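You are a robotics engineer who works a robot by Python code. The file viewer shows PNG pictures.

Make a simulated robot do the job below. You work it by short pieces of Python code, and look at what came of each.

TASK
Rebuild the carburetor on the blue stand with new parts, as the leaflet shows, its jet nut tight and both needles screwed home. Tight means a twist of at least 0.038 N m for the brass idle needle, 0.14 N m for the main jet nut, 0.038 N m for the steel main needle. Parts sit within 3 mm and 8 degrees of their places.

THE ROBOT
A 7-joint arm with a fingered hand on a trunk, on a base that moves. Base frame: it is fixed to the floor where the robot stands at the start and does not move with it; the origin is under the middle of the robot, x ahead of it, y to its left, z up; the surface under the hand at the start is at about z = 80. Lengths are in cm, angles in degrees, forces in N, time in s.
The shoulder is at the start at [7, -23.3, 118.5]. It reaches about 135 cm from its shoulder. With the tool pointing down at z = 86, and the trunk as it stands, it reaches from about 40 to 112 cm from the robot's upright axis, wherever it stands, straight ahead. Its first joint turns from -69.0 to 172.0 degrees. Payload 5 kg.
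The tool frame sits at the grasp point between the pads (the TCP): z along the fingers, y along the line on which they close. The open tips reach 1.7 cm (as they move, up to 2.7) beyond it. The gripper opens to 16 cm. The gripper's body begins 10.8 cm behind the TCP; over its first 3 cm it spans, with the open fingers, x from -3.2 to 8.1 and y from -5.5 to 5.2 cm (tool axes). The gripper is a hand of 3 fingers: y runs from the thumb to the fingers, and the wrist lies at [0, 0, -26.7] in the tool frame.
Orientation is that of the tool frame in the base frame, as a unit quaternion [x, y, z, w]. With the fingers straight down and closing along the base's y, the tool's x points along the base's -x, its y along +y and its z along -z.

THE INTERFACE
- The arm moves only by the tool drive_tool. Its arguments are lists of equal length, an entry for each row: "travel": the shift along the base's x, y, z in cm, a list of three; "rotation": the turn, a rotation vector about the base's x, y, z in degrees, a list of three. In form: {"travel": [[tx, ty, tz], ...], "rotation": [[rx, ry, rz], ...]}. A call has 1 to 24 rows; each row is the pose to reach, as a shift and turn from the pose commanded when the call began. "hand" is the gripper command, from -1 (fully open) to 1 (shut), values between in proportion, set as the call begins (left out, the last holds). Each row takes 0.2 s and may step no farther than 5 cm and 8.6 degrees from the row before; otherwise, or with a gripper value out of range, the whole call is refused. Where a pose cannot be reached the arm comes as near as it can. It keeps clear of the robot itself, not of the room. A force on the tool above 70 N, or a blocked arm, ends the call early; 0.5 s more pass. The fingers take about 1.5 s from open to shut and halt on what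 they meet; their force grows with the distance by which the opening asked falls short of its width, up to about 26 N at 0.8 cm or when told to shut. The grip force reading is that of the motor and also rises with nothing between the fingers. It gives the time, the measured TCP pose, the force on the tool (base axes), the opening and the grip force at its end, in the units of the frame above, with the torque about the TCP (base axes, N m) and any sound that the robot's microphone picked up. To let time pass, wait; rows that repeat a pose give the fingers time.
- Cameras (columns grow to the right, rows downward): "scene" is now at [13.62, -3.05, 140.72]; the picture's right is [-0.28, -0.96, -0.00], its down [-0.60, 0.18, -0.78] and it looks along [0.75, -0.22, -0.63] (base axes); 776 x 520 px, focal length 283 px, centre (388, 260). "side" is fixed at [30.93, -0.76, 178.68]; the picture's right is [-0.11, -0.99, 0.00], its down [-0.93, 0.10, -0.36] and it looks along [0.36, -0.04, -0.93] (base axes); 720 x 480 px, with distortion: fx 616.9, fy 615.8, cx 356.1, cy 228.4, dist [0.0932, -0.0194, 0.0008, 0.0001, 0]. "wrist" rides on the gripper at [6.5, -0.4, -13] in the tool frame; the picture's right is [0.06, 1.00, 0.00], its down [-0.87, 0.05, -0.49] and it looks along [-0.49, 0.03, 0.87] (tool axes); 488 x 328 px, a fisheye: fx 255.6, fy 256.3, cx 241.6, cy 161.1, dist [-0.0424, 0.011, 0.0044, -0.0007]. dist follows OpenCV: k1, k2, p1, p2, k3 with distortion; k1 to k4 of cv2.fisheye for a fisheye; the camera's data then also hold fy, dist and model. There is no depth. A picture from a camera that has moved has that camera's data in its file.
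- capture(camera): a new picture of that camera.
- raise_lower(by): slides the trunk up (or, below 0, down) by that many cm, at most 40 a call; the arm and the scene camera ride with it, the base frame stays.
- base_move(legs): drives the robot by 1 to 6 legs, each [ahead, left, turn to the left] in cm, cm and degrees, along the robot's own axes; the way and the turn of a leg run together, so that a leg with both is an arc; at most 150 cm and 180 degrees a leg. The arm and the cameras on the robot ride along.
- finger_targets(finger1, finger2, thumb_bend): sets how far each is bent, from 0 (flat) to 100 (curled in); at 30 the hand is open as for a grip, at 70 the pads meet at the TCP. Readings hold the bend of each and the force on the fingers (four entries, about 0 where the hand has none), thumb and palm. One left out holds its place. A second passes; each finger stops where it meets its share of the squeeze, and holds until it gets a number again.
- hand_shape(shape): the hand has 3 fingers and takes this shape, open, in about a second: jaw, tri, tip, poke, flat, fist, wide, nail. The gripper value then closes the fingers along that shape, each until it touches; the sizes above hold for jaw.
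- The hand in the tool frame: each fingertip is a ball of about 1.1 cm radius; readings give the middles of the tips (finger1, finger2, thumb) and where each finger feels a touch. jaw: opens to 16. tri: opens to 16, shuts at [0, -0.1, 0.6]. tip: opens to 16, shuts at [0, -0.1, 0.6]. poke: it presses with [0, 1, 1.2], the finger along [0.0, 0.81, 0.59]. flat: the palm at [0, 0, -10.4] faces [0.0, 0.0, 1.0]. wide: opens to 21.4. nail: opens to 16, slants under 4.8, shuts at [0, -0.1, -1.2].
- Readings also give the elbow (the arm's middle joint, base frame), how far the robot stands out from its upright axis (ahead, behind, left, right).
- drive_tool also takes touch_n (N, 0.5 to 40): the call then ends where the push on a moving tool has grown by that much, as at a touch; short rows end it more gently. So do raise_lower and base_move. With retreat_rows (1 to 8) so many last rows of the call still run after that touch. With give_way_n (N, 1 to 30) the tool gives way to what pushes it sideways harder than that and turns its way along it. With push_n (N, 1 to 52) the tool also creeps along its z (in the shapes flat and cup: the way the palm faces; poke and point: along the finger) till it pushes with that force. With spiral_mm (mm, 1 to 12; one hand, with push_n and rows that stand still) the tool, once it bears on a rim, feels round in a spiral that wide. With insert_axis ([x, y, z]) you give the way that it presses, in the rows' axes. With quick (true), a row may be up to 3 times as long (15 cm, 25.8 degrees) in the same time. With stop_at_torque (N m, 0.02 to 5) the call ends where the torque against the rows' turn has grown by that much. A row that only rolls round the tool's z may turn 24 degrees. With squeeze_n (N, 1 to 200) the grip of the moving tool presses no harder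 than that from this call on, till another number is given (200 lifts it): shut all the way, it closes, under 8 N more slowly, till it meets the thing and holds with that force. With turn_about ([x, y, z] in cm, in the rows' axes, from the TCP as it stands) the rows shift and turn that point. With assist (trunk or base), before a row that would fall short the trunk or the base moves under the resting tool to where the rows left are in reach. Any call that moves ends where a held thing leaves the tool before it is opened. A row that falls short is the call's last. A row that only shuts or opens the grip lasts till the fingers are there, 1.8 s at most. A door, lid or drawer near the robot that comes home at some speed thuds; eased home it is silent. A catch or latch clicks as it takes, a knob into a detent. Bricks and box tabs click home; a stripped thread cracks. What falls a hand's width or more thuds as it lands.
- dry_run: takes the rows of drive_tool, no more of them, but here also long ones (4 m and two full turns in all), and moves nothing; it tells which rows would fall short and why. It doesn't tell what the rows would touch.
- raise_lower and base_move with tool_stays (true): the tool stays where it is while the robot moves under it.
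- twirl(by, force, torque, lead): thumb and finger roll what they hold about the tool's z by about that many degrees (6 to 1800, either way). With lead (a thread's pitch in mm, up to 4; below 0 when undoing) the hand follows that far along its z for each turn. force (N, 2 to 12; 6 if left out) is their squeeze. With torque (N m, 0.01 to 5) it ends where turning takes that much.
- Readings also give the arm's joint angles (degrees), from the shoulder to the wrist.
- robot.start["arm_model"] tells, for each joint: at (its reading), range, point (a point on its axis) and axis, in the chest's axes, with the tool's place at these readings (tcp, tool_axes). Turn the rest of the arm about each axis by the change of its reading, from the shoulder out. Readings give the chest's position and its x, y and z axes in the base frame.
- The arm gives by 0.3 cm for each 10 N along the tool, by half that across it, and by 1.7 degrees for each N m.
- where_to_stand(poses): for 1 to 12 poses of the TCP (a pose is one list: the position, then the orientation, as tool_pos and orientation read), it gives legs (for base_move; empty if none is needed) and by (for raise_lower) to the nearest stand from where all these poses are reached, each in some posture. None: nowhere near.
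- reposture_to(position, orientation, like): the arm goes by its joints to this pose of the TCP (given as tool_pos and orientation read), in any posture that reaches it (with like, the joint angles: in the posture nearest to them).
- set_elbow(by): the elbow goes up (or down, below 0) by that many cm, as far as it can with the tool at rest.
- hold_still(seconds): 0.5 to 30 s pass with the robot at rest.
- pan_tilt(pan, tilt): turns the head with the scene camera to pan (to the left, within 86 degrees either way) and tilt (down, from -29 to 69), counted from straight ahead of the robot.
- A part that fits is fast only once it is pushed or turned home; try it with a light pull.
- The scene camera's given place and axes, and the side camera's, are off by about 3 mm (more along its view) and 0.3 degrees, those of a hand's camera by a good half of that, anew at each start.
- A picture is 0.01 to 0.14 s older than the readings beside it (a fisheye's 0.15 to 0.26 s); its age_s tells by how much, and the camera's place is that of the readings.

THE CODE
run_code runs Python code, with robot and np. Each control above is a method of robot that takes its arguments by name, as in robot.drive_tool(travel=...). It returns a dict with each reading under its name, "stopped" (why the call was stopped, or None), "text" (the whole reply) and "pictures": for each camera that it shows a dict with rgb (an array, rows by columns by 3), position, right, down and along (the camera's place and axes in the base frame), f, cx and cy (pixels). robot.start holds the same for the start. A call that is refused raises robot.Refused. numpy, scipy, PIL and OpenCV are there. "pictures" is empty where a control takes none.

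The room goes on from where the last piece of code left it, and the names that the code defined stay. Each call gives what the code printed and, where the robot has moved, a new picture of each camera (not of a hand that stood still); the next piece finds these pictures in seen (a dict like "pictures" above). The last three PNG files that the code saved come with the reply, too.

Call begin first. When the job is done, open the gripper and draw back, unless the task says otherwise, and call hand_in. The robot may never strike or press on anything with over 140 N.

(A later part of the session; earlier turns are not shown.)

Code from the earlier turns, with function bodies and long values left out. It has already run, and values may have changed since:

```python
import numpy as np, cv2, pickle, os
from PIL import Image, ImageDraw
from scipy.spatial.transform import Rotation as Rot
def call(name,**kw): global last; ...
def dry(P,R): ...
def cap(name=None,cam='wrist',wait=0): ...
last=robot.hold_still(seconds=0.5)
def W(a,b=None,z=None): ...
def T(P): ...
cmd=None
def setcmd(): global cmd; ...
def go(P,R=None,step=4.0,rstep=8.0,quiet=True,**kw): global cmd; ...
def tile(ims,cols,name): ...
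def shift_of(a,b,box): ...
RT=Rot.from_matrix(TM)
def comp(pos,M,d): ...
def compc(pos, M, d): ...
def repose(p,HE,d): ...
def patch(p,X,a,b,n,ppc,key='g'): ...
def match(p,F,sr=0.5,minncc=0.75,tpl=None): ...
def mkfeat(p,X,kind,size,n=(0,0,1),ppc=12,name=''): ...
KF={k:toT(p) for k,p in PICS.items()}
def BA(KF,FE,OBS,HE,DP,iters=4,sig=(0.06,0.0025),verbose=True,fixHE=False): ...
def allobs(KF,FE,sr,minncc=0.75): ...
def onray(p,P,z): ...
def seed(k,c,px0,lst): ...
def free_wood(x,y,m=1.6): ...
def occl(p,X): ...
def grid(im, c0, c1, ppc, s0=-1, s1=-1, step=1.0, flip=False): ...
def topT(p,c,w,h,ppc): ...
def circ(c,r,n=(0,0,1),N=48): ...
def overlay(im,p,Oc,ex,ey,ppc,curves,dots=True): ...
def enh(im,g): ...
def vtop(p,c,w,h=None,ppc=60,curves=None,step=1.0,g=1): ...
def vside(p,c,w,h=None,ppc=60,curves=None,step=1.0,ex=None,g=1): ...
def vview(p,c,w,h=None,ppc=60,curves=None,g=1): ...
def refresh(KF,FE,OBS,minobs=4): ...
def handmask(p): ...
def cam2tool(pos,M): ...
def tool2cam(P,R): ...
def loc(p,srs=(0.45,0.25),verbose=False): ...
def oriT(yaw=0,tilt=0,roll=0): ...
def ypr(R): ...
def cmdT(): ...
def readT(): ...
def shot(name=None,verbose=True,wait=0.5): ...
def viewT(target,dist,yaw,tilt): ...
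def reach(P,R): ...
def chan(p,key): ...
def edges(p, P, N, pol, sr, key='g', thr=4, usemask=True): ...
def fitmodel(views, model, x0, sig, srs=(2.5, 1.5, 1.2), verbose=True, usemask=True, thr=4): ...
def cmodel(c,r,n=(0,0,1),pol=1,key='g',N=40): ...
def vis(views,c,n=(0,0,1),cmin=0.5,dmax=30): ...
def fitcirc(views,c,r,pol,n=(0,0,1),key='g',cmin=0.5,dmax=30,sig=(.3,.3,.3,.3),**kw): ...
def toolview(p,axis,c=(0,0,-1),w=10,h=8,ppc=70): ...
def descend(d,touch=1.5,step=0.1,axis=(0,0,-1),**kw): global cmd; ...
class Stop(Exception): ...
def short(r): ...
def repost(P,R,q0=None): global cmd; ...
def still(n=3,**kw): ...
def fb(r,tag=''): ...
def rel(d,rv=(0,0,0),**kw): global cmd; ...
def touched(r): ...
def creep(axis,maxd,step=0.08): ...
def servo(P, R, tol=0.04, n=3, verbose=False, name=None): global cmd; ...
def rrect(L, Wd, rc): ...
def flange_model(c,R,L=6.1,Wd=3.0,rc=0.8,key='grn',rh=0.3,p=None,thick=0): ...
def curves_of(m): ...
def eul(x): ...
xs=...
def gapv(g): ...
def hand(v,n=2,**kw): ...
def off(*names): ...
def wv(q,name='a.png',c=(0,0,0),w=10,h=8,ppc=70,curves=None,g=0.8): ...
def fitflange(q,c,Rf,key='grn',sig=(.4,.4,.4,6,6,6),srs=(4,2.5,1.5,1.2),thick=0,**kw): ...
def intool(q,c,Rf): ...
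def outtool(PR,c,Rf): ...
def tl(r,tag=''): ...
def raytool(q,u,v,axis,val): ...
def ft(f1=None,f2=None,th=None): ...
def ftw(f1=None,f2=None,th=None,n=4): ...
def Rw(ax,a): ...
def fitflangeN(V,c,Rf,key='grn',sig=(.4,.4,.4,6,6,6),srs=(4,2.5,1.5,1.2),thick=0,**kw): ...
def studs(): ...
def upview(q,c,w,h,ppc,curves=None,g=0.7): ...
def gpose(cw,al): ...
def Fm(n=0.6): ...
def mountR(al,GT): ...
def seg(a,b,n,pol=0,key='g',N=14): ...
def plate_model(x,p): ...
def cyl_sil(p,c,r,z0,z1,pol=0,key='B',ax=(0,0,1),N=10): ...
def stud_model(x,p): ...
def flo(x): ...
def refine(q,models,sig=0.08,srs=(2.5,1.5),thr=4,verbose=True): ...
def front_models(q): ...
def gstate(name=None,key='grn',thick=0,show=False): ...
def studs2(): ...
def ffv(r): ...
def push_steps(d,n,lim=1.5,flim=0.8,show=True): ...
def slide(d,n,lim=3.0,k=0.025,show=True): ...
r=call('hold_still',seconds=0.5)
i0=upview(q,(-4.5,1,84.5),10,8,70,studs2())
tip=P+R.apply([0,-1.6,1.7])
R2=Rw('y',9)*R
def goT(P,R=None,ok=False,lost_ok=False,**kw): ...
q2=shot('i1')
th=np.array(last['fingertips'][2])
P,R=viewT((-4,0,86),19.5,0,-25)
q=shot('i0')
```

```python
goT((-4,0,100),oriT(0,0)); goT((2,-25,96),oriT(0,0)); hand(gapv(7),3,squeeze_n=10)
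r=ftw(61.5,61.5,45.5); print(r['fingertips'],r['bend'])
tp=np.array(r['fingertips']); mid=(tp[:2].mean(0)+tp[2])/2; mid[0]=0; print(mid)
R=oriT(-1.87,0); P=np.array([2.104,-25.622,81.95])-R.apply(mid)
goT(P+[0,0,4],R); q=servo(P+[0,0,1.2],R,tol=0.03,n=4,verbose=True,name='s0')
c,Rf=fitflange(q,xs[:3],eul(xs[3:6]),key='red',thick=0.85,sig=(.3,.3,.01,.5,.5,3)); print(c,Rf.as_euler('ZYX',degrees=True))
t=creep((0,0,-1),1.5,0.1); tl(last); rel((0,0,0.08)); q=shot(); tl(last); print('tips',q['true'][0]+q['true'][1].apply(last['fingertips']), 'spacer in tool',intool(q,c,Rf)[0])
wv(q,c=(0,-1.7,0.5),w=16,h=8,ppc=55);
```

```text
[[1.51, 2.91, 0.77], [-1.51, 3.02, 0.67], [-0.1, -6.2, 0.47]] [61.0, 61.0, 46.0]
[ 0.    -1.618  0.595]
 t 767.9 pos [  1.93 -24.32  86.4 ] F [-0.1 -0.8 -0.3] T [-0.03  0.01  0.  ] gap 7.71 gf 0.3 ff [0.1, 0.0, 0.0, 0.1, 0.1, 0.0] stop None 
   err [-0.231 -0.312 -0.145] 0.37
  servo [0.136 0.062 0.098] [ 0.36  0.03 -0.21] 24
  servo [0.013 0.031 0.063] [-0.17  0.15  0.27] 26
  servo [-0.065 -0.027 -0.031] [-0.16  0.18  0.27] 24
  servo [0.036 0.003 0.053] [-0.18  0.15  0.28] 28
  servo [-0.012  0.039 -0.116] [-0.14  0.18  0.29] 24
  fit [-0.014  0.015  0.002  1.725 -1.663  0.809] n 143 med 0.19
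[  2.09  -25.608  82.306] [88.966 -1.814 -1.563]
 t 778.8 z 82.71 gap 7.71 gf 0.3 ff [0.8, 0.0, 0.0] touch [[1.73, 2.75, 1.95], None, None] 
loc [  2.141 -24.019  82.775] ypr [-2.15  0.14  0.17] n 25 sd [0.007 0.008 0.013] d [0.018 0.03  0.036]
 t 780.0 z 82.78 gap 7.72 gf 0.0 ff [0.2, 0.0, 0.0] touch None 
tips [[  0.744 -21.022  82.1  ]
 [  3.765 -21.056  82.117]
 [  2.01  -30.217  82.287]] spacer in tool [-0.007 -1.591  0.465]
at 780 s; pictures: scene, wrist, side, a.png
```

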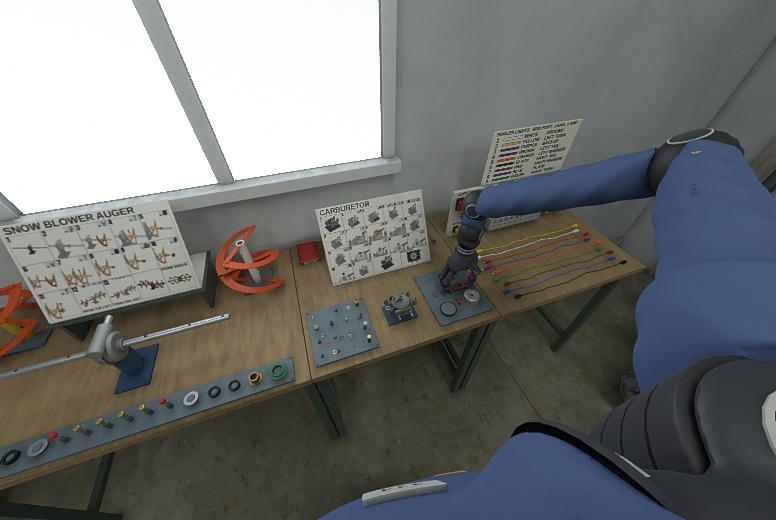

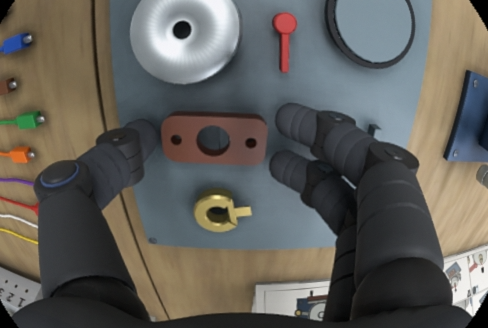

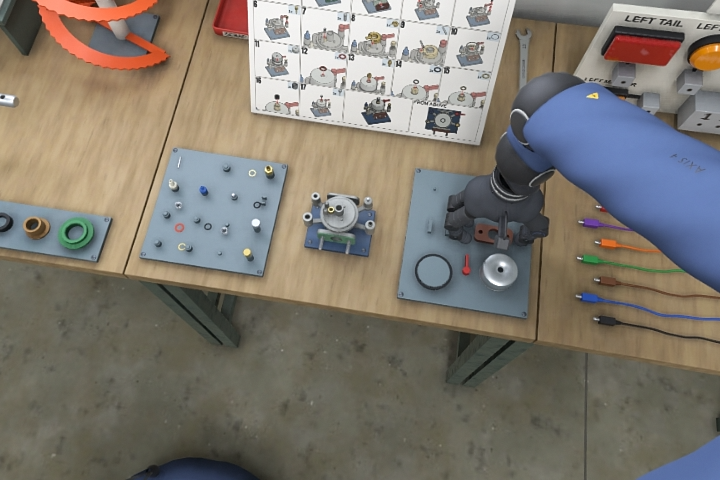

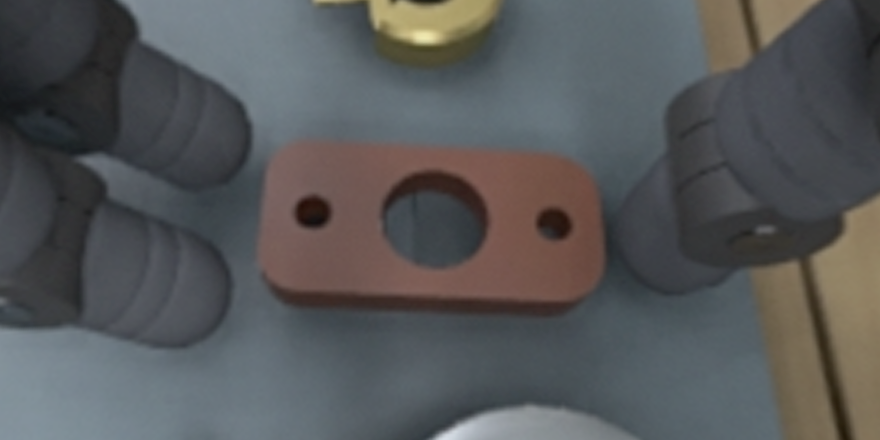

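```python
P,R=cmdT(); piv=P+R.apply([0,2.95,0.7]); R2=Rw('x',1.9)*R
goT(piv-R2.apply([0,2.95,0.7])+[0,0,0.02],R2); q=shot(); tl(last); print('tips',q['true'][0]+q['true'][1].apply(last['fingertips']))
still(1,squeeze_n=8)
r=ft(66,66,51); tl(r); r=call('hold_still',seconds=1); tl(r); print(r['fingertips'],r['bend']); q0=shot()
r=rel((0,0,0.2)); tl(r); r=rel((0,0,0.25)); tl(r); q=shot('s1'); tl(last)
for i in range(4):
    r=call('hold_still',seconds=5); tl(r); print('   shift',shift_of(q,cap(),(170,112,262,165)))
q2=shot('s2')
tile([wv(q0,None,c=(0,-1.7,0.5),w=13,h=8,ppc=55),wv(q2,None,c=(0,-1.7,0.5),w=13,h=8,ppc=55)],2,'a.png')
```

```text
loc [  2.155 -24.014  82.747] ypr [-2.17  0.07  1.62] n 24 sd [0.007 0.008 0.012] d [ 0.122 -0.009  0.073]
 t 781.1 z 82.79 gap 8.02 gf 0.4 ff [0.0, 0.0, 0.4] touch [None, None, [0.23, -7.23, 1.54]] 
tips [[  0.759 -21.001  82.149]
 [  3.78  -21.036  82.164]
 [  1.911 -30.461  82.004]]
 t 782.4 z 82.85 gap 6.74 gf 4.3 ff [1.8, 2.1, 4.1] touch [[1.45, 1.64, 0.71], [-1.47, 1.9, 0.97], [0.01, -4.88, 0.78]] 
 t 783.4 z 82.85 gap 6.74 gf 4.0 ff [1.9, 2.1, 4.2] touch [[1.53, 1.64, 0.64], [-1.43, 1.89, 1.12], [0.11, -4.87, 0.78]] 
[[1.49, 2.59, 0.75], [-1.6, 2.52, 0.7], [-0.02, -5.5, 0.55]] [62.0, 62.0, 49.0]
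loc [  2.178 -24.006  82.772] ypr [-2.13  0.12  1.77] n 25 sd [0.009 0.01  0.012] d [0.043 0.011 0.032]
 t 784.6 z 82.95 gap 6.77 gf 3.5 ff [1.7, 1.5, 3.1] touch [[1.52, 1.62, 0.74], [-1.55, 1.73, 0.63], [-0.03, -4.53, 0.5]] 
 t 785.1 z 83.16 gap 6.77 gf 2.9 ff [1.7, 1.5, 3.1] touch [[1.49, 1.63, 0.7], [-1.49, 1.66, 0.71], [-0.06, -4.48, 0.52]] 
loc [  2.183 -24.085  83.129] ypr [-2.16  0.1   1.83] n 21 sd [0.009 0.011 0.013] d [-0.026 -0.063  0.039]
 t 785.6 z 83.15 gap 6.77 gf 2.7 ff [1.7, 1.6, 3.2] touch [[1.5, 1.58, 0.72], [-1.51, 1.73, 0.74], [0.06, -4.42, 0.5]] 
 t 790.6 z 83.15 gap 6.77 gf 3.2 ff [1.6, 1.6, 3.1] touch [[1.51, 1.57, 0.75], [-1.46, 1.7, 0.67], [0.04, -4.6, 0.49]] 
   shift [-0.004  0.001]
 t 795.6 z 83.15 gap 6.77 gf 2.7 ff [1.7, 1.4, 3.1] touch [[1.45, 1.63, 0.74], [-1.51, 1.75, 0.67], [-0.08, -4.47, 0.5]] 
   shift [0.013 0.004]
 t 800.6 z 83.15 gap 6.77 gf 3.6 ff [1.8, 1.5, 3.1] touch [[1.53, 1.56, 0.6], [-1.56, 1.64, 0.67], [-0.03, -4.53, 0.45]] 
   shift [-0.011  0.007]
 t 805.6 z 83.15 gap 6.77 gf 3.4 ff [1.7, 1.5, 3.1] touch [[1.5, 1.68, 0.71], [-1.52, 1.65, 0.68], [0.01, -4.57, 0.59]] 
   shift [-0.007  0.007]
loc [  2.176 -24.084  83.127] ypr [-2.16  0.12  1.81] n 24 sd [0.009 0.011 0.013] d [-0.026 -0.07   0.037]
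at 806 s; pictures: scene, wrist, side, a.png
```

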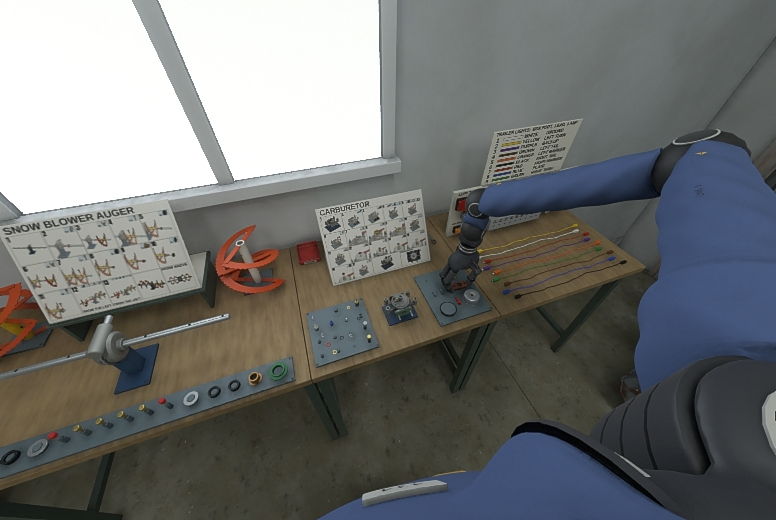

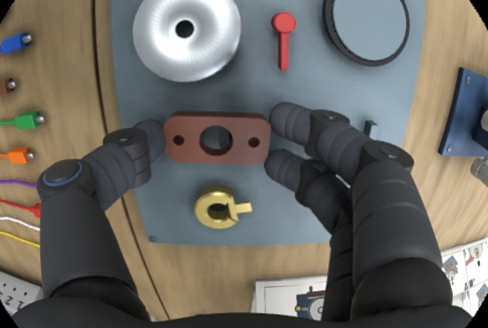

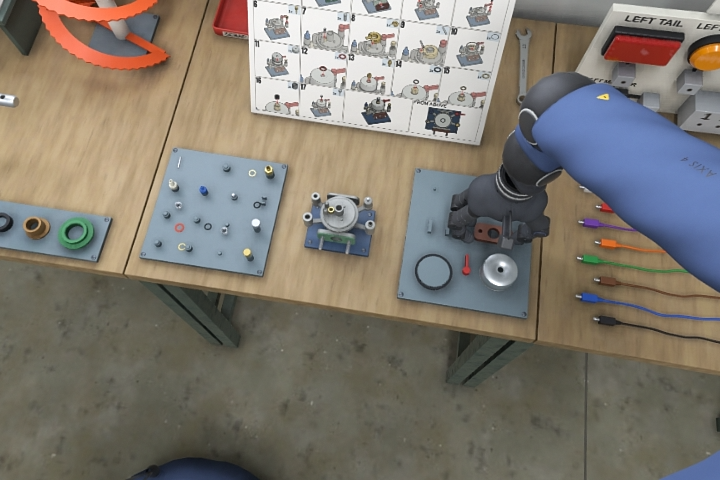

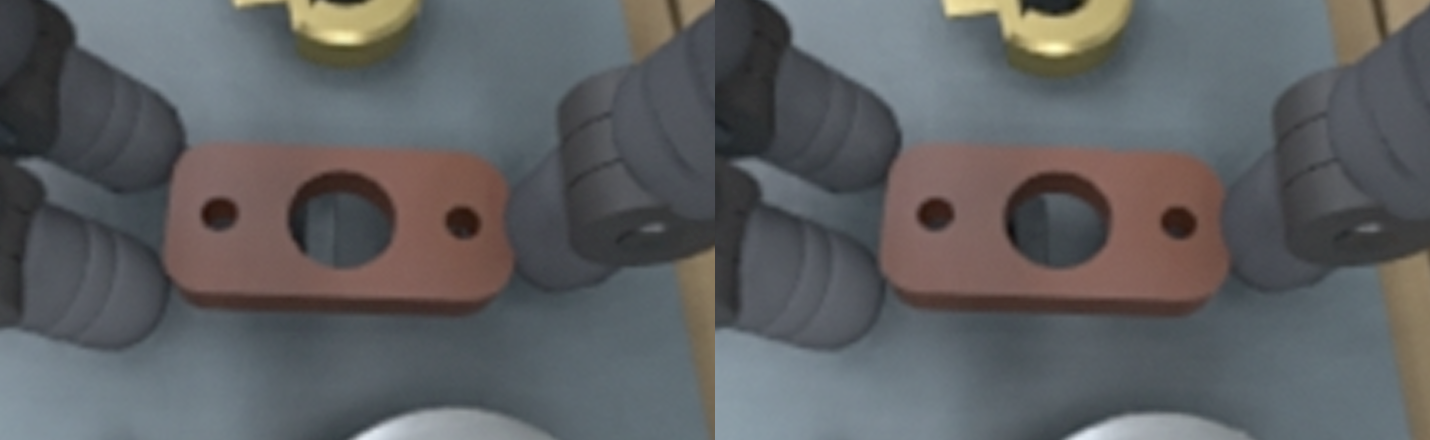

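```python
off('s0','s1')
c,Rf=fitflange(q0,xs[:3]+[0,0,0.01],eul(xs[3:6]),key='red',thick=0.85,sig=(.3,.3,.003,.1,.1,3)); GT=intool(q0,c,Rf); print(GT[0],GT[1].as_euler('ZYX',degrees=True))
c,Rf=fitflange(q2,*outtool(q2['true'],*GT),key='red',thick=0.85,sig=(.3,.3,.003,.5,.5,3)); GT=intool(q2,c,Rf); print(GT[0],GT[1].as_euler('ZYX',degrees=True))
goT(cmdT()[0]+[0,0,4],step=1); goT((0,-22,96),oriT(0,0),step=2.5); tl(last)
R1=Rw('y',-50)*oriT(0,0); goT((-11,-6,96),R1,step=2.5,rstep=6); print(last['joint angles']); tl(last)
for a in(60,120,180): goT((-12,-2,95),R1*Rot.from_euler('z',a,degrees=True),rstep=7)
print(last['joint angles']); tl(last)
# spacer frame: long axis along y, its top face toward -x
Rn=Rw('y',-90)*oriT(0,0)*Rot.from_euler('z',180,degrees=True); A=(Rn*GT[1]).as_matrix(); Rt_=Rot.from_matrix(np.round(A)); RM=Rt_*GT[1].inv(); print((RM*Rn.inv()).as_rotvec(degrees=True))
def spose(cw): return np.array(cw)-RM.apply(GT[0]),RM
P,R=spose((-9,-0.046,88)); print(dry(W(P),RT*R)[:150]); goT(P,R,step=2,rstep=5); print(last['joint angles']); tl(last)
goT(*spose((-8,-0.046,84.92)),step=0.7,touch_n=3); q=shot('s3'); tl(last)
c,Rf=fitflange(q,*outtool(q['true'],*GT),key='red',thick=0.85,sig=(.003,.2,.2,.5,.5,.5),thr=3); print(c,intool(q,c,Rf)[0])
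tile([upview(q,(-6,0,85),12,9,62,studs2()+curves_of(flange_model(c,Rf,6.2,3,.87))),upview(q,(-6,0,85),12,9,62)],2,'a.png')
```

```text
fit [-0.005  0.224  0.    -0.001 -0.027  0.042] n 99 med 0.2
[ 0.028 -1.408  0.414] [  89.694   -1.72  -179.846]
  fit [-0.006 -0.014  0.     0.329  0.308  0.213] n 112 med 0.2
[ 0.034 -1.423  0.414] [  89.482   -1.4   -179.522]
 t 808.9 z 96.09 gap 6.77 gf 2.9 ff [1.6, 1.3, 3.1] touch [[1.49, 1.56, 0.7], [-1.5, 1.78, 0.69], [0.0, -4.55, 0.58]] 
[70.1, 74.9, -125.9, 141.0, 32.0, -62.1, -19.5]
 t 811.6 z 96.28 gap 6.73 gf 2.6 ff [1.5, 1.2, 2.7] touch [[1.49, 1.71, 0.62], [-1.51, 1.65, 0.75], [0.05, -4.51, 0.49]] 
[54.6, 67.5, -116.7, 141.7, 56.4, -65.5, 136.9]
 t 819.2 z 95.06 gap 6.7 gf 2.8 ff [1.4, 1.3, 2.8] touch [[1.44, 1.62, 0.7], [-1.55, 1.72, 0.71], [0.05, -4.47, 0.54]] 
[ 0.512  0.472 -1.403]
every row is in reach
fingertips at the last pose, as now bent (base frame): [[60.3, -3.9, 89.4], [60.4, -3.9, 86.4], [62.4, 3.9, 88.0]]
[13.9, 51.8, -88.4, 115.9, 83.8, -14.5, 116.7]
 t 821.8 z 88.1 gap 6.7 gf 2.9 ff [1.4, 1.3, 2.8] touch [[1.44, 1.6, 0.65], [-1.51, 1.67, 0.73], [0.08, -4.61, 0.5]] 
loc [-8.443 -1.413 84.897] ypr [137.12 -89.03 -41.2 ] n 25 sd [0.039 0.034 0.032] d [-0.018 -0.002 -0.064]
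 t 824.0 z 84.82 gap 6.7 gf 3.1 ff [1.3, 1.1, 2.6] touch [[1.52, 1.54, 0.73], [-1.54, 1.6, 0.68], [-0.03, -4.56, 0.49]] 
  fit [-0.     0.008  0.034 -0.749 -0.387 -1.313] n 104 med 0.17
[-7.987  0.004 84.975] [ 0.068 -1.431  0.413]
at 824 s; pictures: scene, wrist, side, a.png
```

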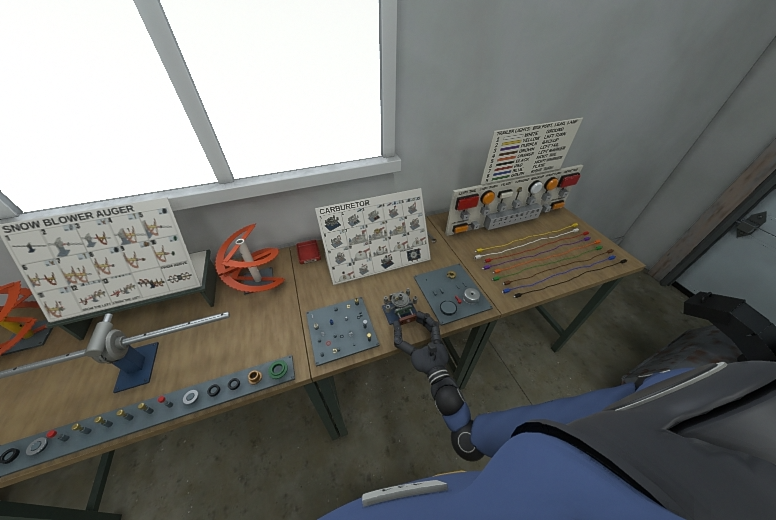

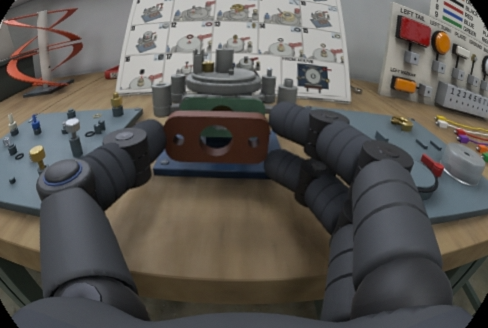

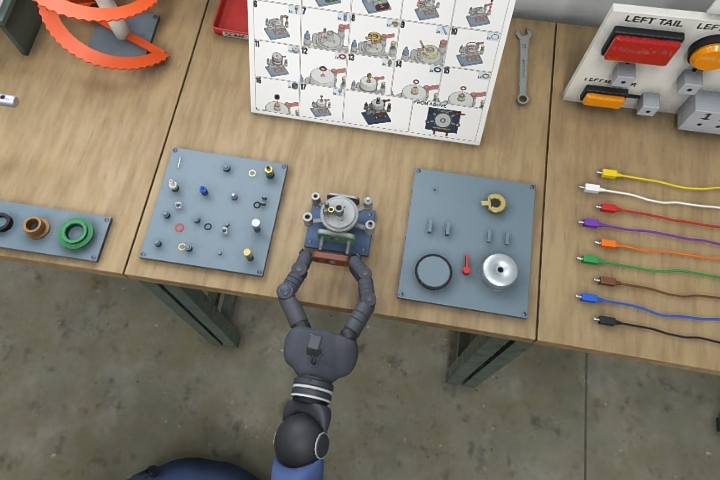

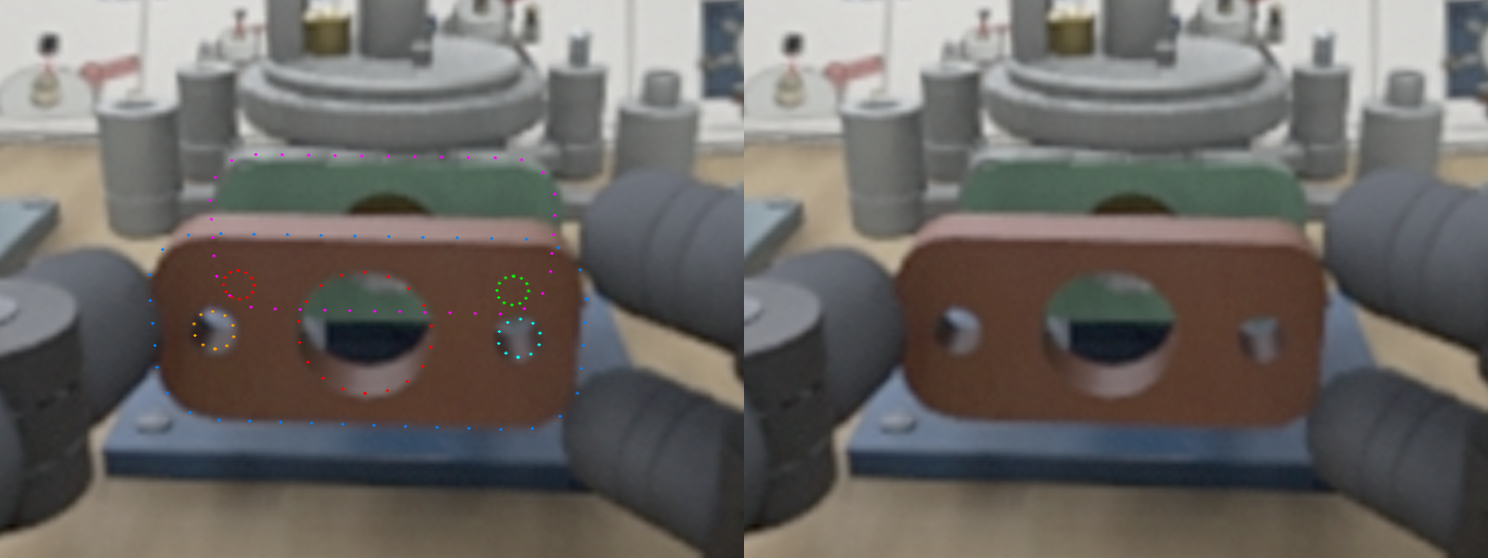

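```python
def servo_part(cw,R,n=3,tol=0.035,axes=(1,1,1)):
    P=np.array(cw)-R.apply(GT[0]); goT(P,R,step=0.5)
    for i in range(n+1):
        q=shot(verbose=False); c=outtool(q['true'],*GT)[0]; d=(np.array(cw)-c)*axes; print('  part',c,'n',q['nf'])
        if np.abs(d).max()<tol or i==n: break
        rel(d*0.85)
    return q
q=servo_part((-7.35,-0.046,84.93),RM,axes=(0,1,1))
ok=slide((0.12,0,0),6,1.5); q=shot(verbose=False); print(outtool(q['true'],*GT)[0]); tl(last)
Image.fromarray(upview(q,(-6,0,85),12,9,62)).save('a.png')
```

```text
part [-7.297  0.071 85.021] n 28
  part [-7.228 -0.05  84.918] n 30
0 [-7.58 -1.43 84.79] F [-0.1  0.  -0. ] [1.5 1.1 2.7]
1 [-7.56 -1.5  84.83] F [ 0.   0.1 -0.1] [1.4 1.2 2.7]
2 [-7.52 -1.46 84.9 ] F [-0.   0.1  0.2] [1.5 1.2 2.7]
3 [-7.26 -1.44 84.85] F [ 0.3 -0.2 -0.1] [1.4 1.2 2.7]
4 [-7.17 -1.49 84.88] F [ 0.1  0.1 -0.1] [1.5 1.3 2.8]
5 [-7.05 -1.52 84.94] F [ 0.1  0.1 -0.2] [1.5 1.2 2.8]
[-6.57  -0.071 84.971]
 t 834.3 z 84.93 gap 6.7 gf 2.4 ff [1.5, 1.2, 2.7] touch [[1.55, 1.64, 0.67], [-1.46, 1.61, 0.71], [0.03, -4.61, 0.55]]
at 834 s; pictures: scene, wrist, side, a.png
```

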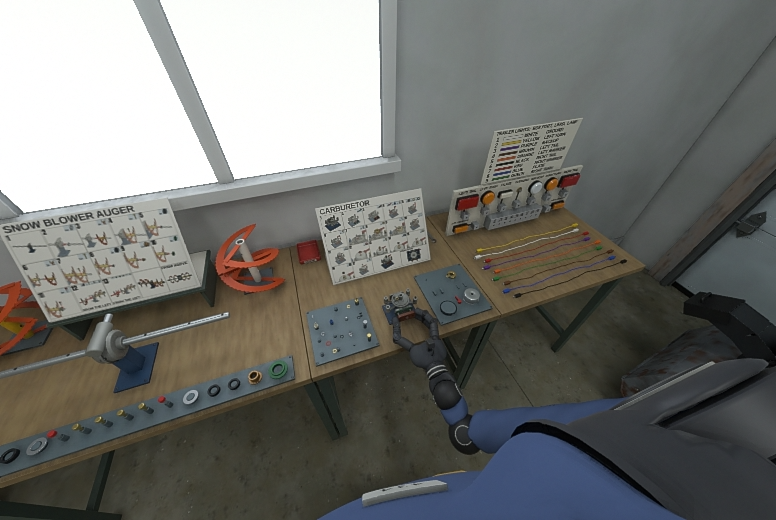

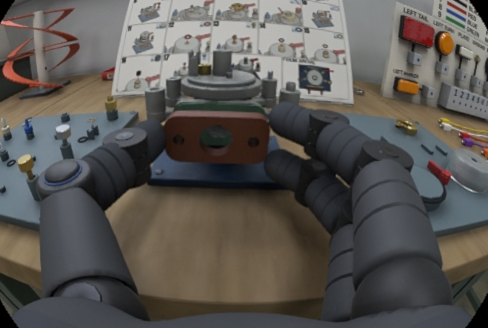

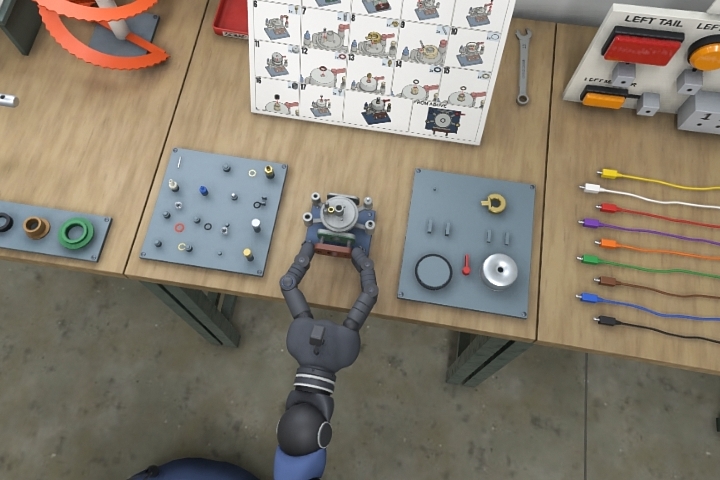

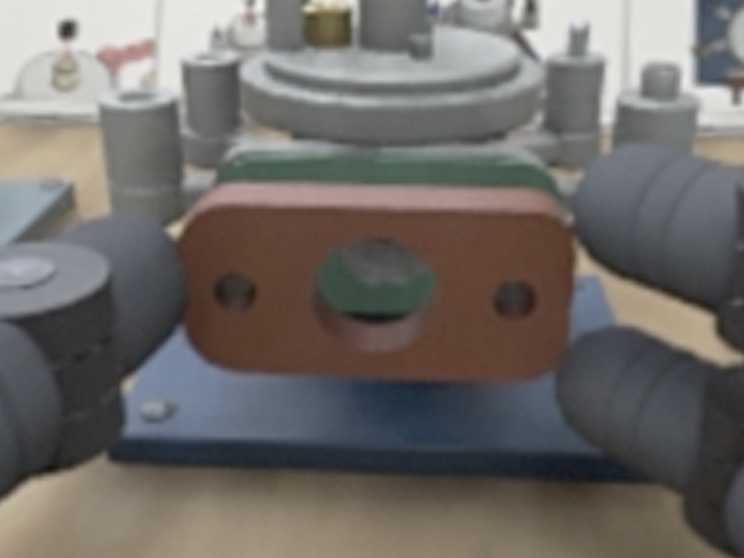

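```python
ok=slide((0.2,0,0),8,1.5,show=False); print(ok,T(last['tool_pos'])); ok=ok and slide((0.08,0,0),6,1.0); q=shot(verbose=False); print(outtool(q['true'],*GT)[0]); tl(last)
i0=upview(q,(-5,0,85),12,9,62)
r=ft(59,59,44); r=call('hold_still',seconds=1); tl(r); print(r['fingertips'])
goT(cmdT()[0]+[-3.5,0,0],step=0.7,lost_ok=True); q=shot(verbose=False); i1=upview(q,(-5,0,85),12,9,62)
goT((-12,-1,94),R1*Rot.from_euler('z',180,degrees=True),step=2.5,rstep=6)
goT((-12,-1,96),R1*Rot.from_euler('z',90,degrees=True)); goT((-7,0,99),oriT(-20,0)); hand(-1,3,squeeze_n=20)
P,R=viewT((-4,0,86),19.5,0,-25); goT(P,R); q=shot('i0'); print(last['joint angles'])
tile([i1,vtop(q,(-4,0,86.4),9,6,80,step=.5)],2,'a.png')
```

```text
True [-5.439 -1.379 84.92 ]
0 [-5.3  -1.44 84.93] F [-0.6 -0.3 -0.2] [1.6 1.1 2.8]
1 [-5.29 -1.43 84.93] F [-0.7 -0.  -0. ] [1.7 1.3 3. ]
2 [-5.29 -1.49 84.82] F [-2.   0.1  0.5] [2.  1.3 3.1]
[-4.803 -0.097 84.884]
 t 847.5 z 84.82 gap 6.27 gf 2.6 ff [2.0, 1.3, 3.1] touch [[1.54, 1.52, 0.75], [-1.49, 1.59, 0.8], [0.01, -4.6, 0.57]] 
 t 849.6 z 84.77 gap 8.38 gf 0.0 ff [0.0, 0.0, 0.1] touch None 
[[1.53, 3.27, 0.62], [-1.51, 3.23, 0.66], [-0.02, -6.53, 0.58]]
loc [-5.125 -0.083 91.068] ypr [ -0.11 -25.19  -0.07] n 36 sd [0.007 0.009 0.014] d [-0.07  -0.122 -0.035]
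[92.2, 39.8, -116.4, 99.2, -78.7, 18.8, 56.7]
at 865 s; pictures: scene, wrist, side, a.png
```

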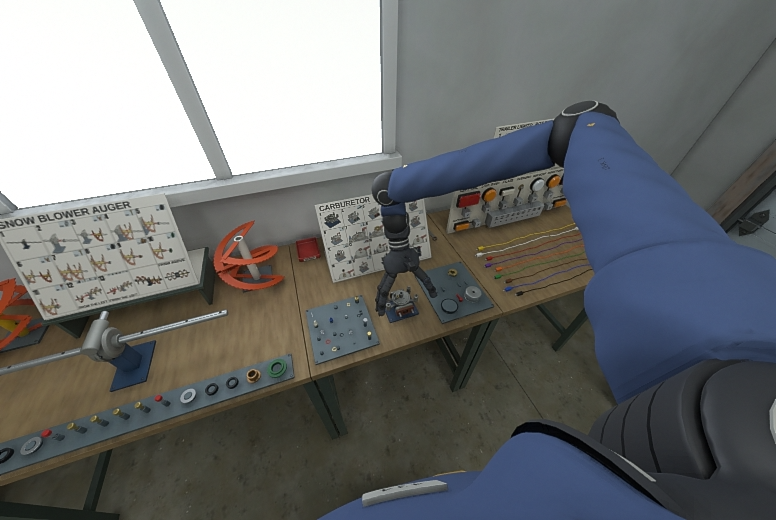

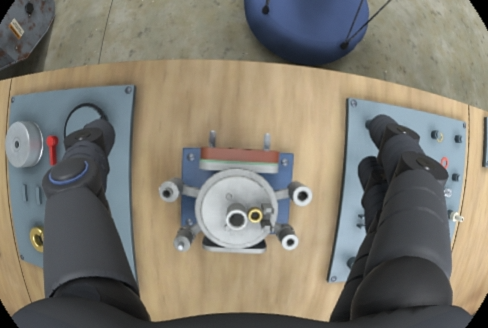

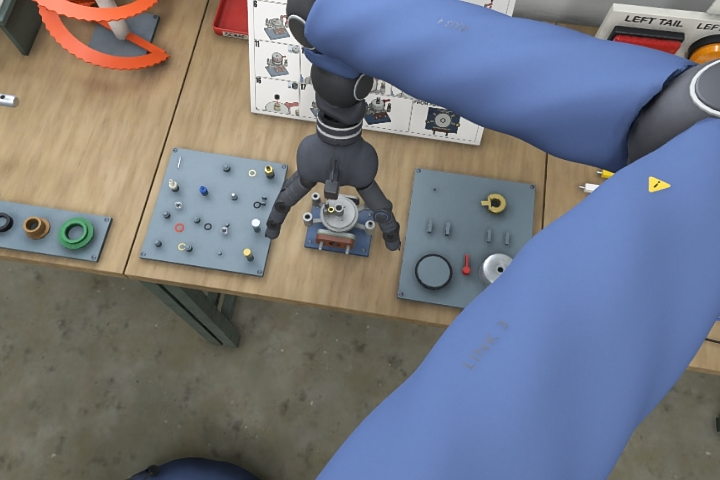

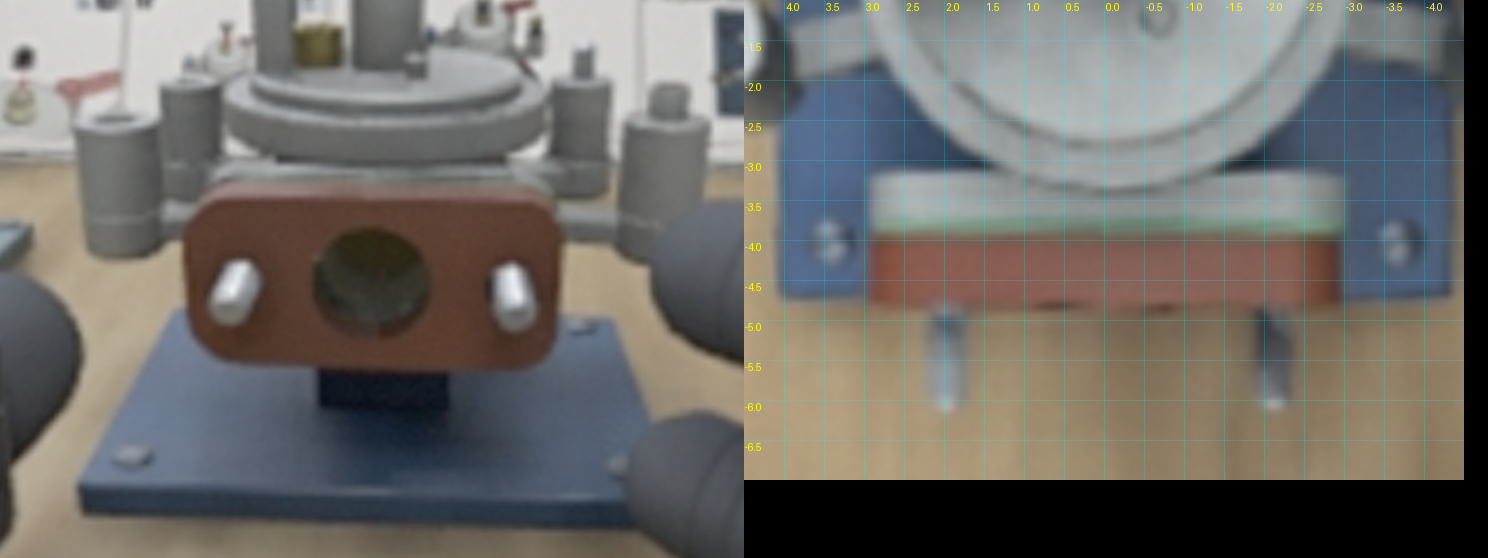

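```python
BV=[KF[k] for k in KF if k[0]=='B']; AV=[KF[k] for k in KF if k[0]=='A']
def lever_model(x,p):
    c=np.array(x[:3]); a=np.radians(x[3]); u=np.array([np.cos(a),np.sin(a),0]); n=np.array([-u[1],u[0],0]); w=x[4]; zt=x[5]; L=x[6]
    P=circ(c,0.6,N=40)[:-1]; Nn=(P-c)/0.6; k=Nn@u<0.8; v=p['position']-c
    P=P-np.array([0,0,1.1])*((Nn@v)>0)[:,None]
    out=[(P[k],Nn[k],-1,'red')]
    for s_ in(1,-1):
        z=zt-(0.72 if s_*(n@v)>0 else 0)
        out.append(seg(c+u*0.9+s_*w*n+[0,0,z],c+u*(L-.15)+s_*w*n+[0,0,z],s_*n,-1,'red'))
    z=zt-(0.72 if (u@v)>L else 0)
    out.append(seg(c+u*L-.1*n+[0,0,z],c+u*L+.1*n+[0,0,z],u,-1,'red',4))
    return out
xl=fitmodel(vis(BV,(-4,-21.8,82)),lever_model,[-4.704,-21.83,81.93,2,.2,-.07,2.75],[.2,.2,.2,5,.1,.2,.3])
tile([vside(KF['A5'],(2.5,24.3,83),4,5,110,step=.5,ex=(0,-1,0),g=.7),vside(KF['A10'],(2.5,24.3,83),4,5,110,step=.5,ex=(1,0,0),g=.7),vside(KF['A5'],(2.5,29.5,83),4,5,110,step=.5,ex=(0,-1,0)),vside(KF['A10'],(2.5,29.5,83),4,5,110,step=.5,ex=(1,0,0))],4,'a.png')
```

```text
Traceback (most recent call last):
  File "code70", line 14, in <module>
    xl=fitmodel(vis(BV,(-4,-21.8,82)),lever_model,[-4.704,-21.83,81.93,2,.2,-.07,2.75],[.2,.2,.2,5,.1,.2,.3])
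IndexError: index 31 is out of bounds for axis 0 with size 31
at 865 s; pictures: none, as the robot has not moved
```

```python
def lever_model(x,p,H=1.1):
    c=np.array(x[:3]); a=np.radians(x[3]); u=np.array([np.cos(a),np.sin(a),0]); n=np.array([-u[1],u[0],0]); w=x[4]; zt=x[5]; L=x[6]
    t=np.radians(np.linspace(40,320,30)); Nn=np.cos(t)[:,None]*u+np.sin(t)[:,None]*n; P=c+0.6*Nn; v=p['position']-c
    P=P-np.array([0,0,H])*((Nn@v)>0.6)[:,None]
    out=[(P,Nn,-1,'red')]
    for s_ in(1,-1):
        z=zt-(0.72 if s_*(n@v)>0.2 else 0)
        out.append(seg(c+u*0.9+s_*w*n+[0,0,z],c+u*(L-.15)+s_*w*n+[0,0,z],s_*n,-1,'red'))
    z=zt-(0.72 if (u@v)>L else 0)
    out.append(seg(c+u*L-.1*n+[0,0,z],c+u*L+.1*n+[0,0,z],u,-1,'red',4))
    return out
xl=fitmodel(vis(BV,(-4,-21.8,82)),lever_model,[-4.704,-21.83,81.93,2,.2,-.07,2.75],[.2,.2,.2,5,.1,.2,.3])
tile([vside(KF['A5'],(2.5,24.3,83),4,5,100,step=.5,ex=(0,-1,0),g=.7),vside(KF['A10'],(2.5,24.3,83),4,5,100,step=.5,ex=(1,0,0),g=.7),vside(KF['A5'],(2.5,29.5,83),4,5,100,step=.5,ex=(0,-1,0)),vside(KF['A10'],(2.5,29.5,83),4,5,100,step=.5,ex=(1,0,0))],4,'a.png')
```

```text
fit [ -4.703 -21.828  81.999   2.999   0.206  -0.193   2.742] n 805 med 0.22
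at 865 s; pictures: a.png
```

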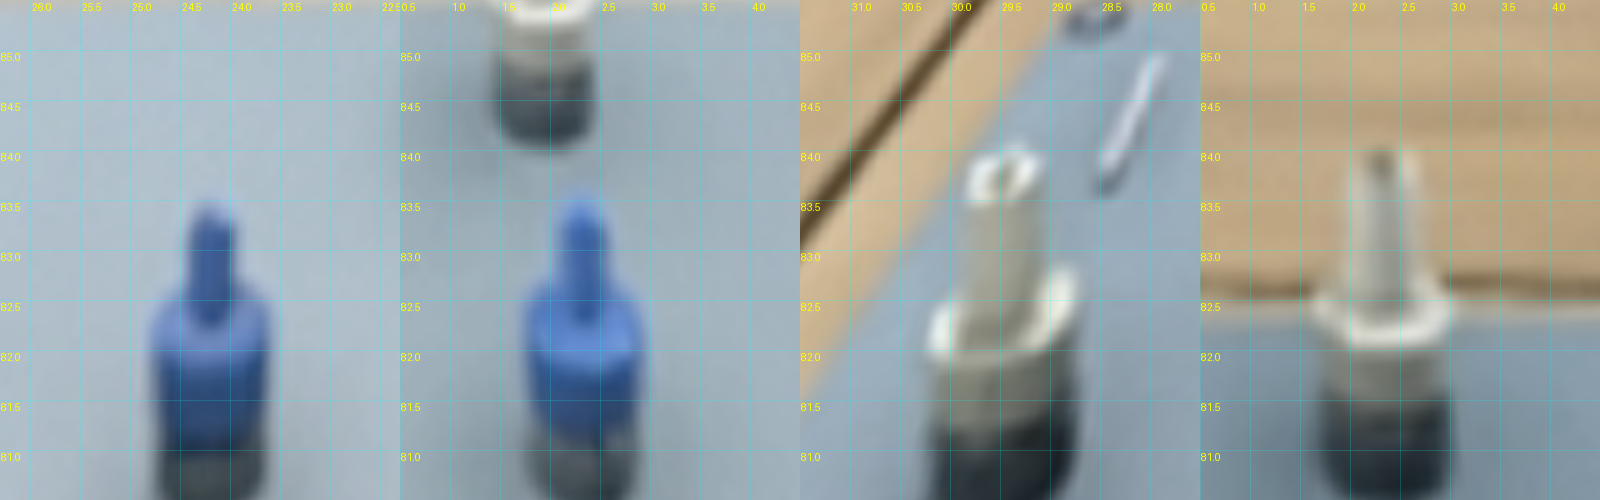

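```python
goT((-4,0,101),oriT(0,0)); goT((-4,-21,97),oriT(-60,0)); call('hand_shape',shape='nail'); hand(gapv(1.0),3,squeeze_n=10); print(last['fingertips'])
R=oriT(-87,0); hub=np.array([-4.703,-21.828,0]); P=hub-R.apply([0,0.47,0]); P[2]=82.2
goT(P+[0,0.6,4],R); q=servo(P+[0,0.6,0.5],R,n=1); print(last['joint angles'])
goT(P+[0,0.6,0],R,touch_n=2)
slide((0,-0.2,0),7,2.5); q=shot()
goT(P+[0,0,0.1],R,lost_ok=True); q=shot('lv0')
wv(q,c=(0,0,0),w=16,h=12,ppc=50);
```

```text
[[1.51, 1.66, -1.18], [-1.49, 1.51, -1.15], [-0.03, -1.74, -1.22]]
[86.2, 64.1, -117.3, 105.3, -60.7, -10.0, 126.3]
0 [ -5.3  -21.39  82.22] F [-0.1 -0.3  0. ] [0.1 0.1 0. ]
1 [ -5.24 -21.52  82.24] F [-0.   0.1 -0.3] [0.1 0.  0. ]
2 [ -5.21 -21.69  82.28] F [-0.2  0.2 -0.2] [0.1 0.  0. ]
3 [ -5.23 -22.07  82.23] F [0.2 0.2 0. ] [0. 0. 0.]
4 [ -5.3  -22.17  82.13] F [-0.   0.4  0.2] [0.  0.  0.1]
5 [ -5.36 -22.3   82.3 ] F [0.1 0.1 0.3] [0.  0.  0.1]
6 [ -5.37 -22.6   82.29] F [ 0.   0.  -0.3] [0.  0.1 0. ]
loc [ -5.33  -22.564  82.197] ypr [-87.     0.23   0.02] n 3 sd [0.027 0.022 0.051] d [ 0.004 -0.025  0.012]
loc [ -5.28  -21.783  82.333] ypr [-87.02   0.25   0.01] n 1 sd [0.027 0.021 0.045] d [-0.024 -0.002  0.043]
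at 887 s; pictures: scene, wrist, side, a.png
```

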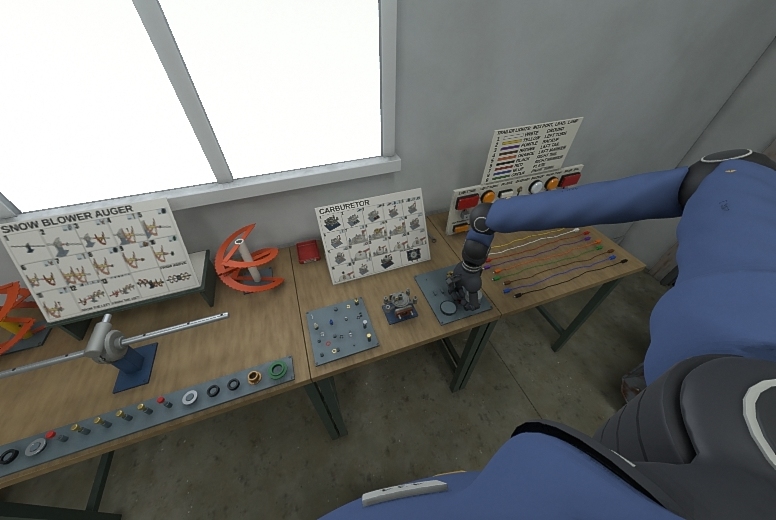

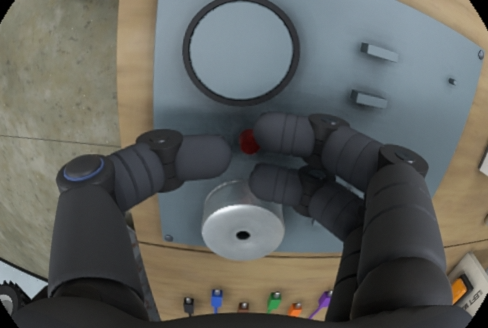

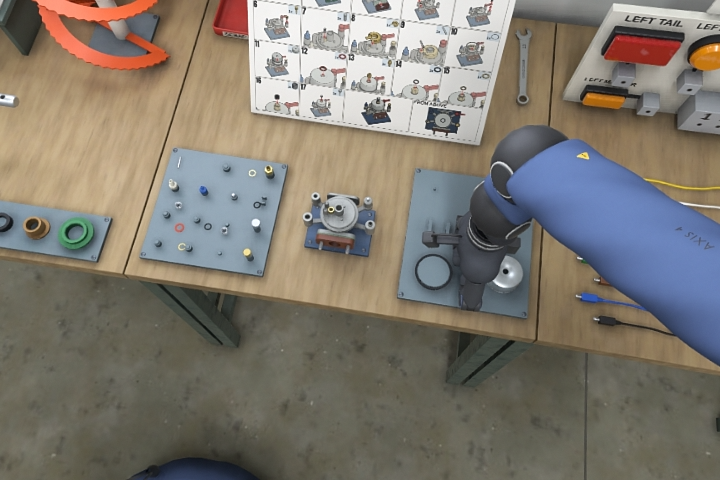

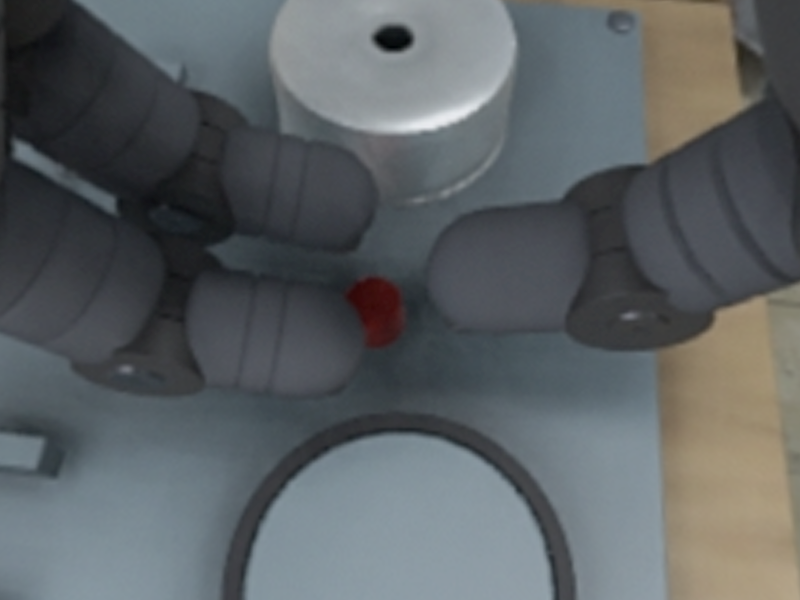

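```python
off('bowl')
def pick_report(q,X): print('   target in tool',q['true'][1].inv().apply(np.array(X)-q['true'][0]).round(2))
rel((0.08,-0.03,0)); t=creep((0,0,-1),1.8,0.12); tl(last); q=shot(); pick_report(q,[-4.703,-21.828,81.95])
i0=wv(q,None,w=10,h=8,ppc=70,curves=[circ((-4.703,-21.828,81.95),.6),circ((-4.703,-21.828,80.82),.6)])
r=still(10,hand=1,squeeze_n=5); tl(r); print(r['fingertips']); q0=shot('lv1')
r=rel((0,0,0.3)); tl(r); r=rel((0,0,0.5)); tl(r); q=shot('lv2'); tl(last)
tile([i0,wv(q,None,w=10,h=8,ppc=70)],2,'a.png')
```

```text
t 893.6 z 80.77 gap 1.03 gf 0.0 ff [0.0, 0.1, 0.7] touch [None, None, [0.0, -1.67, -0.05]] 
loc [ -5.172 -21.73   80.772] ypr [-87.02   0.21  -0.04] n 3 sd [0.027 0.023 0.047] d [-0.034 -0.008  0.015]
   target in tool [-0.13  0.46 -1.18]
 t 896.5 z 80.75 gap 0.01 gf 5.1 ff [1.9, 1.5, 1.8] touch [[1.08, 0.67, -1.23], [-0.62, 0.72, -1.19], [-0.02, 0.1, -1.29]] 
[[1.58, 0.79, -1.19], [-1.54, 0.85, -1.2], [0.0, -1.02, -1.36]]
loc [ -5.175 -21.758  80.745] ypr [-87.06   0.2   -0.02] n 3 sd [0.027 0.021 0.043] d [-0.047  0.009  0.037]
 t 897.5 z 81.01 gap 0.01 gf 5.4 ff [1.3, 1.4, 1.8] touch [[0.61, 0.65, -1.22], [-0.65, 0.68, -1.19], [-0.01, 0.07, -1.38]] 
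 t 898.1 z 81.51 gap 0.01 gf 4.8 ff [1.5, 1.4, 1.8] touch [[0.54, 0.68, -1.24], [-0.48, 0.65, -1.22], [0.02, 0.09, -1.28]] 
loc [ -5.257 -21.808  81.456] ypr [-86.97   0.2    0.05] n 5 sd [0.025 0.018 0.036] d [-0.029  0.024  0.031]
 t 898.6 z 81.47 gap 0.01 gf 5.2 ff [1.4, 1.4, 1.9] touch [[0.6, 0.65, -1.28], [-0.6, 0.75, -1.19], [0.05, 0.11, -1.27]]
at 899 s; pictures: scene, wrist, side, a.png
```

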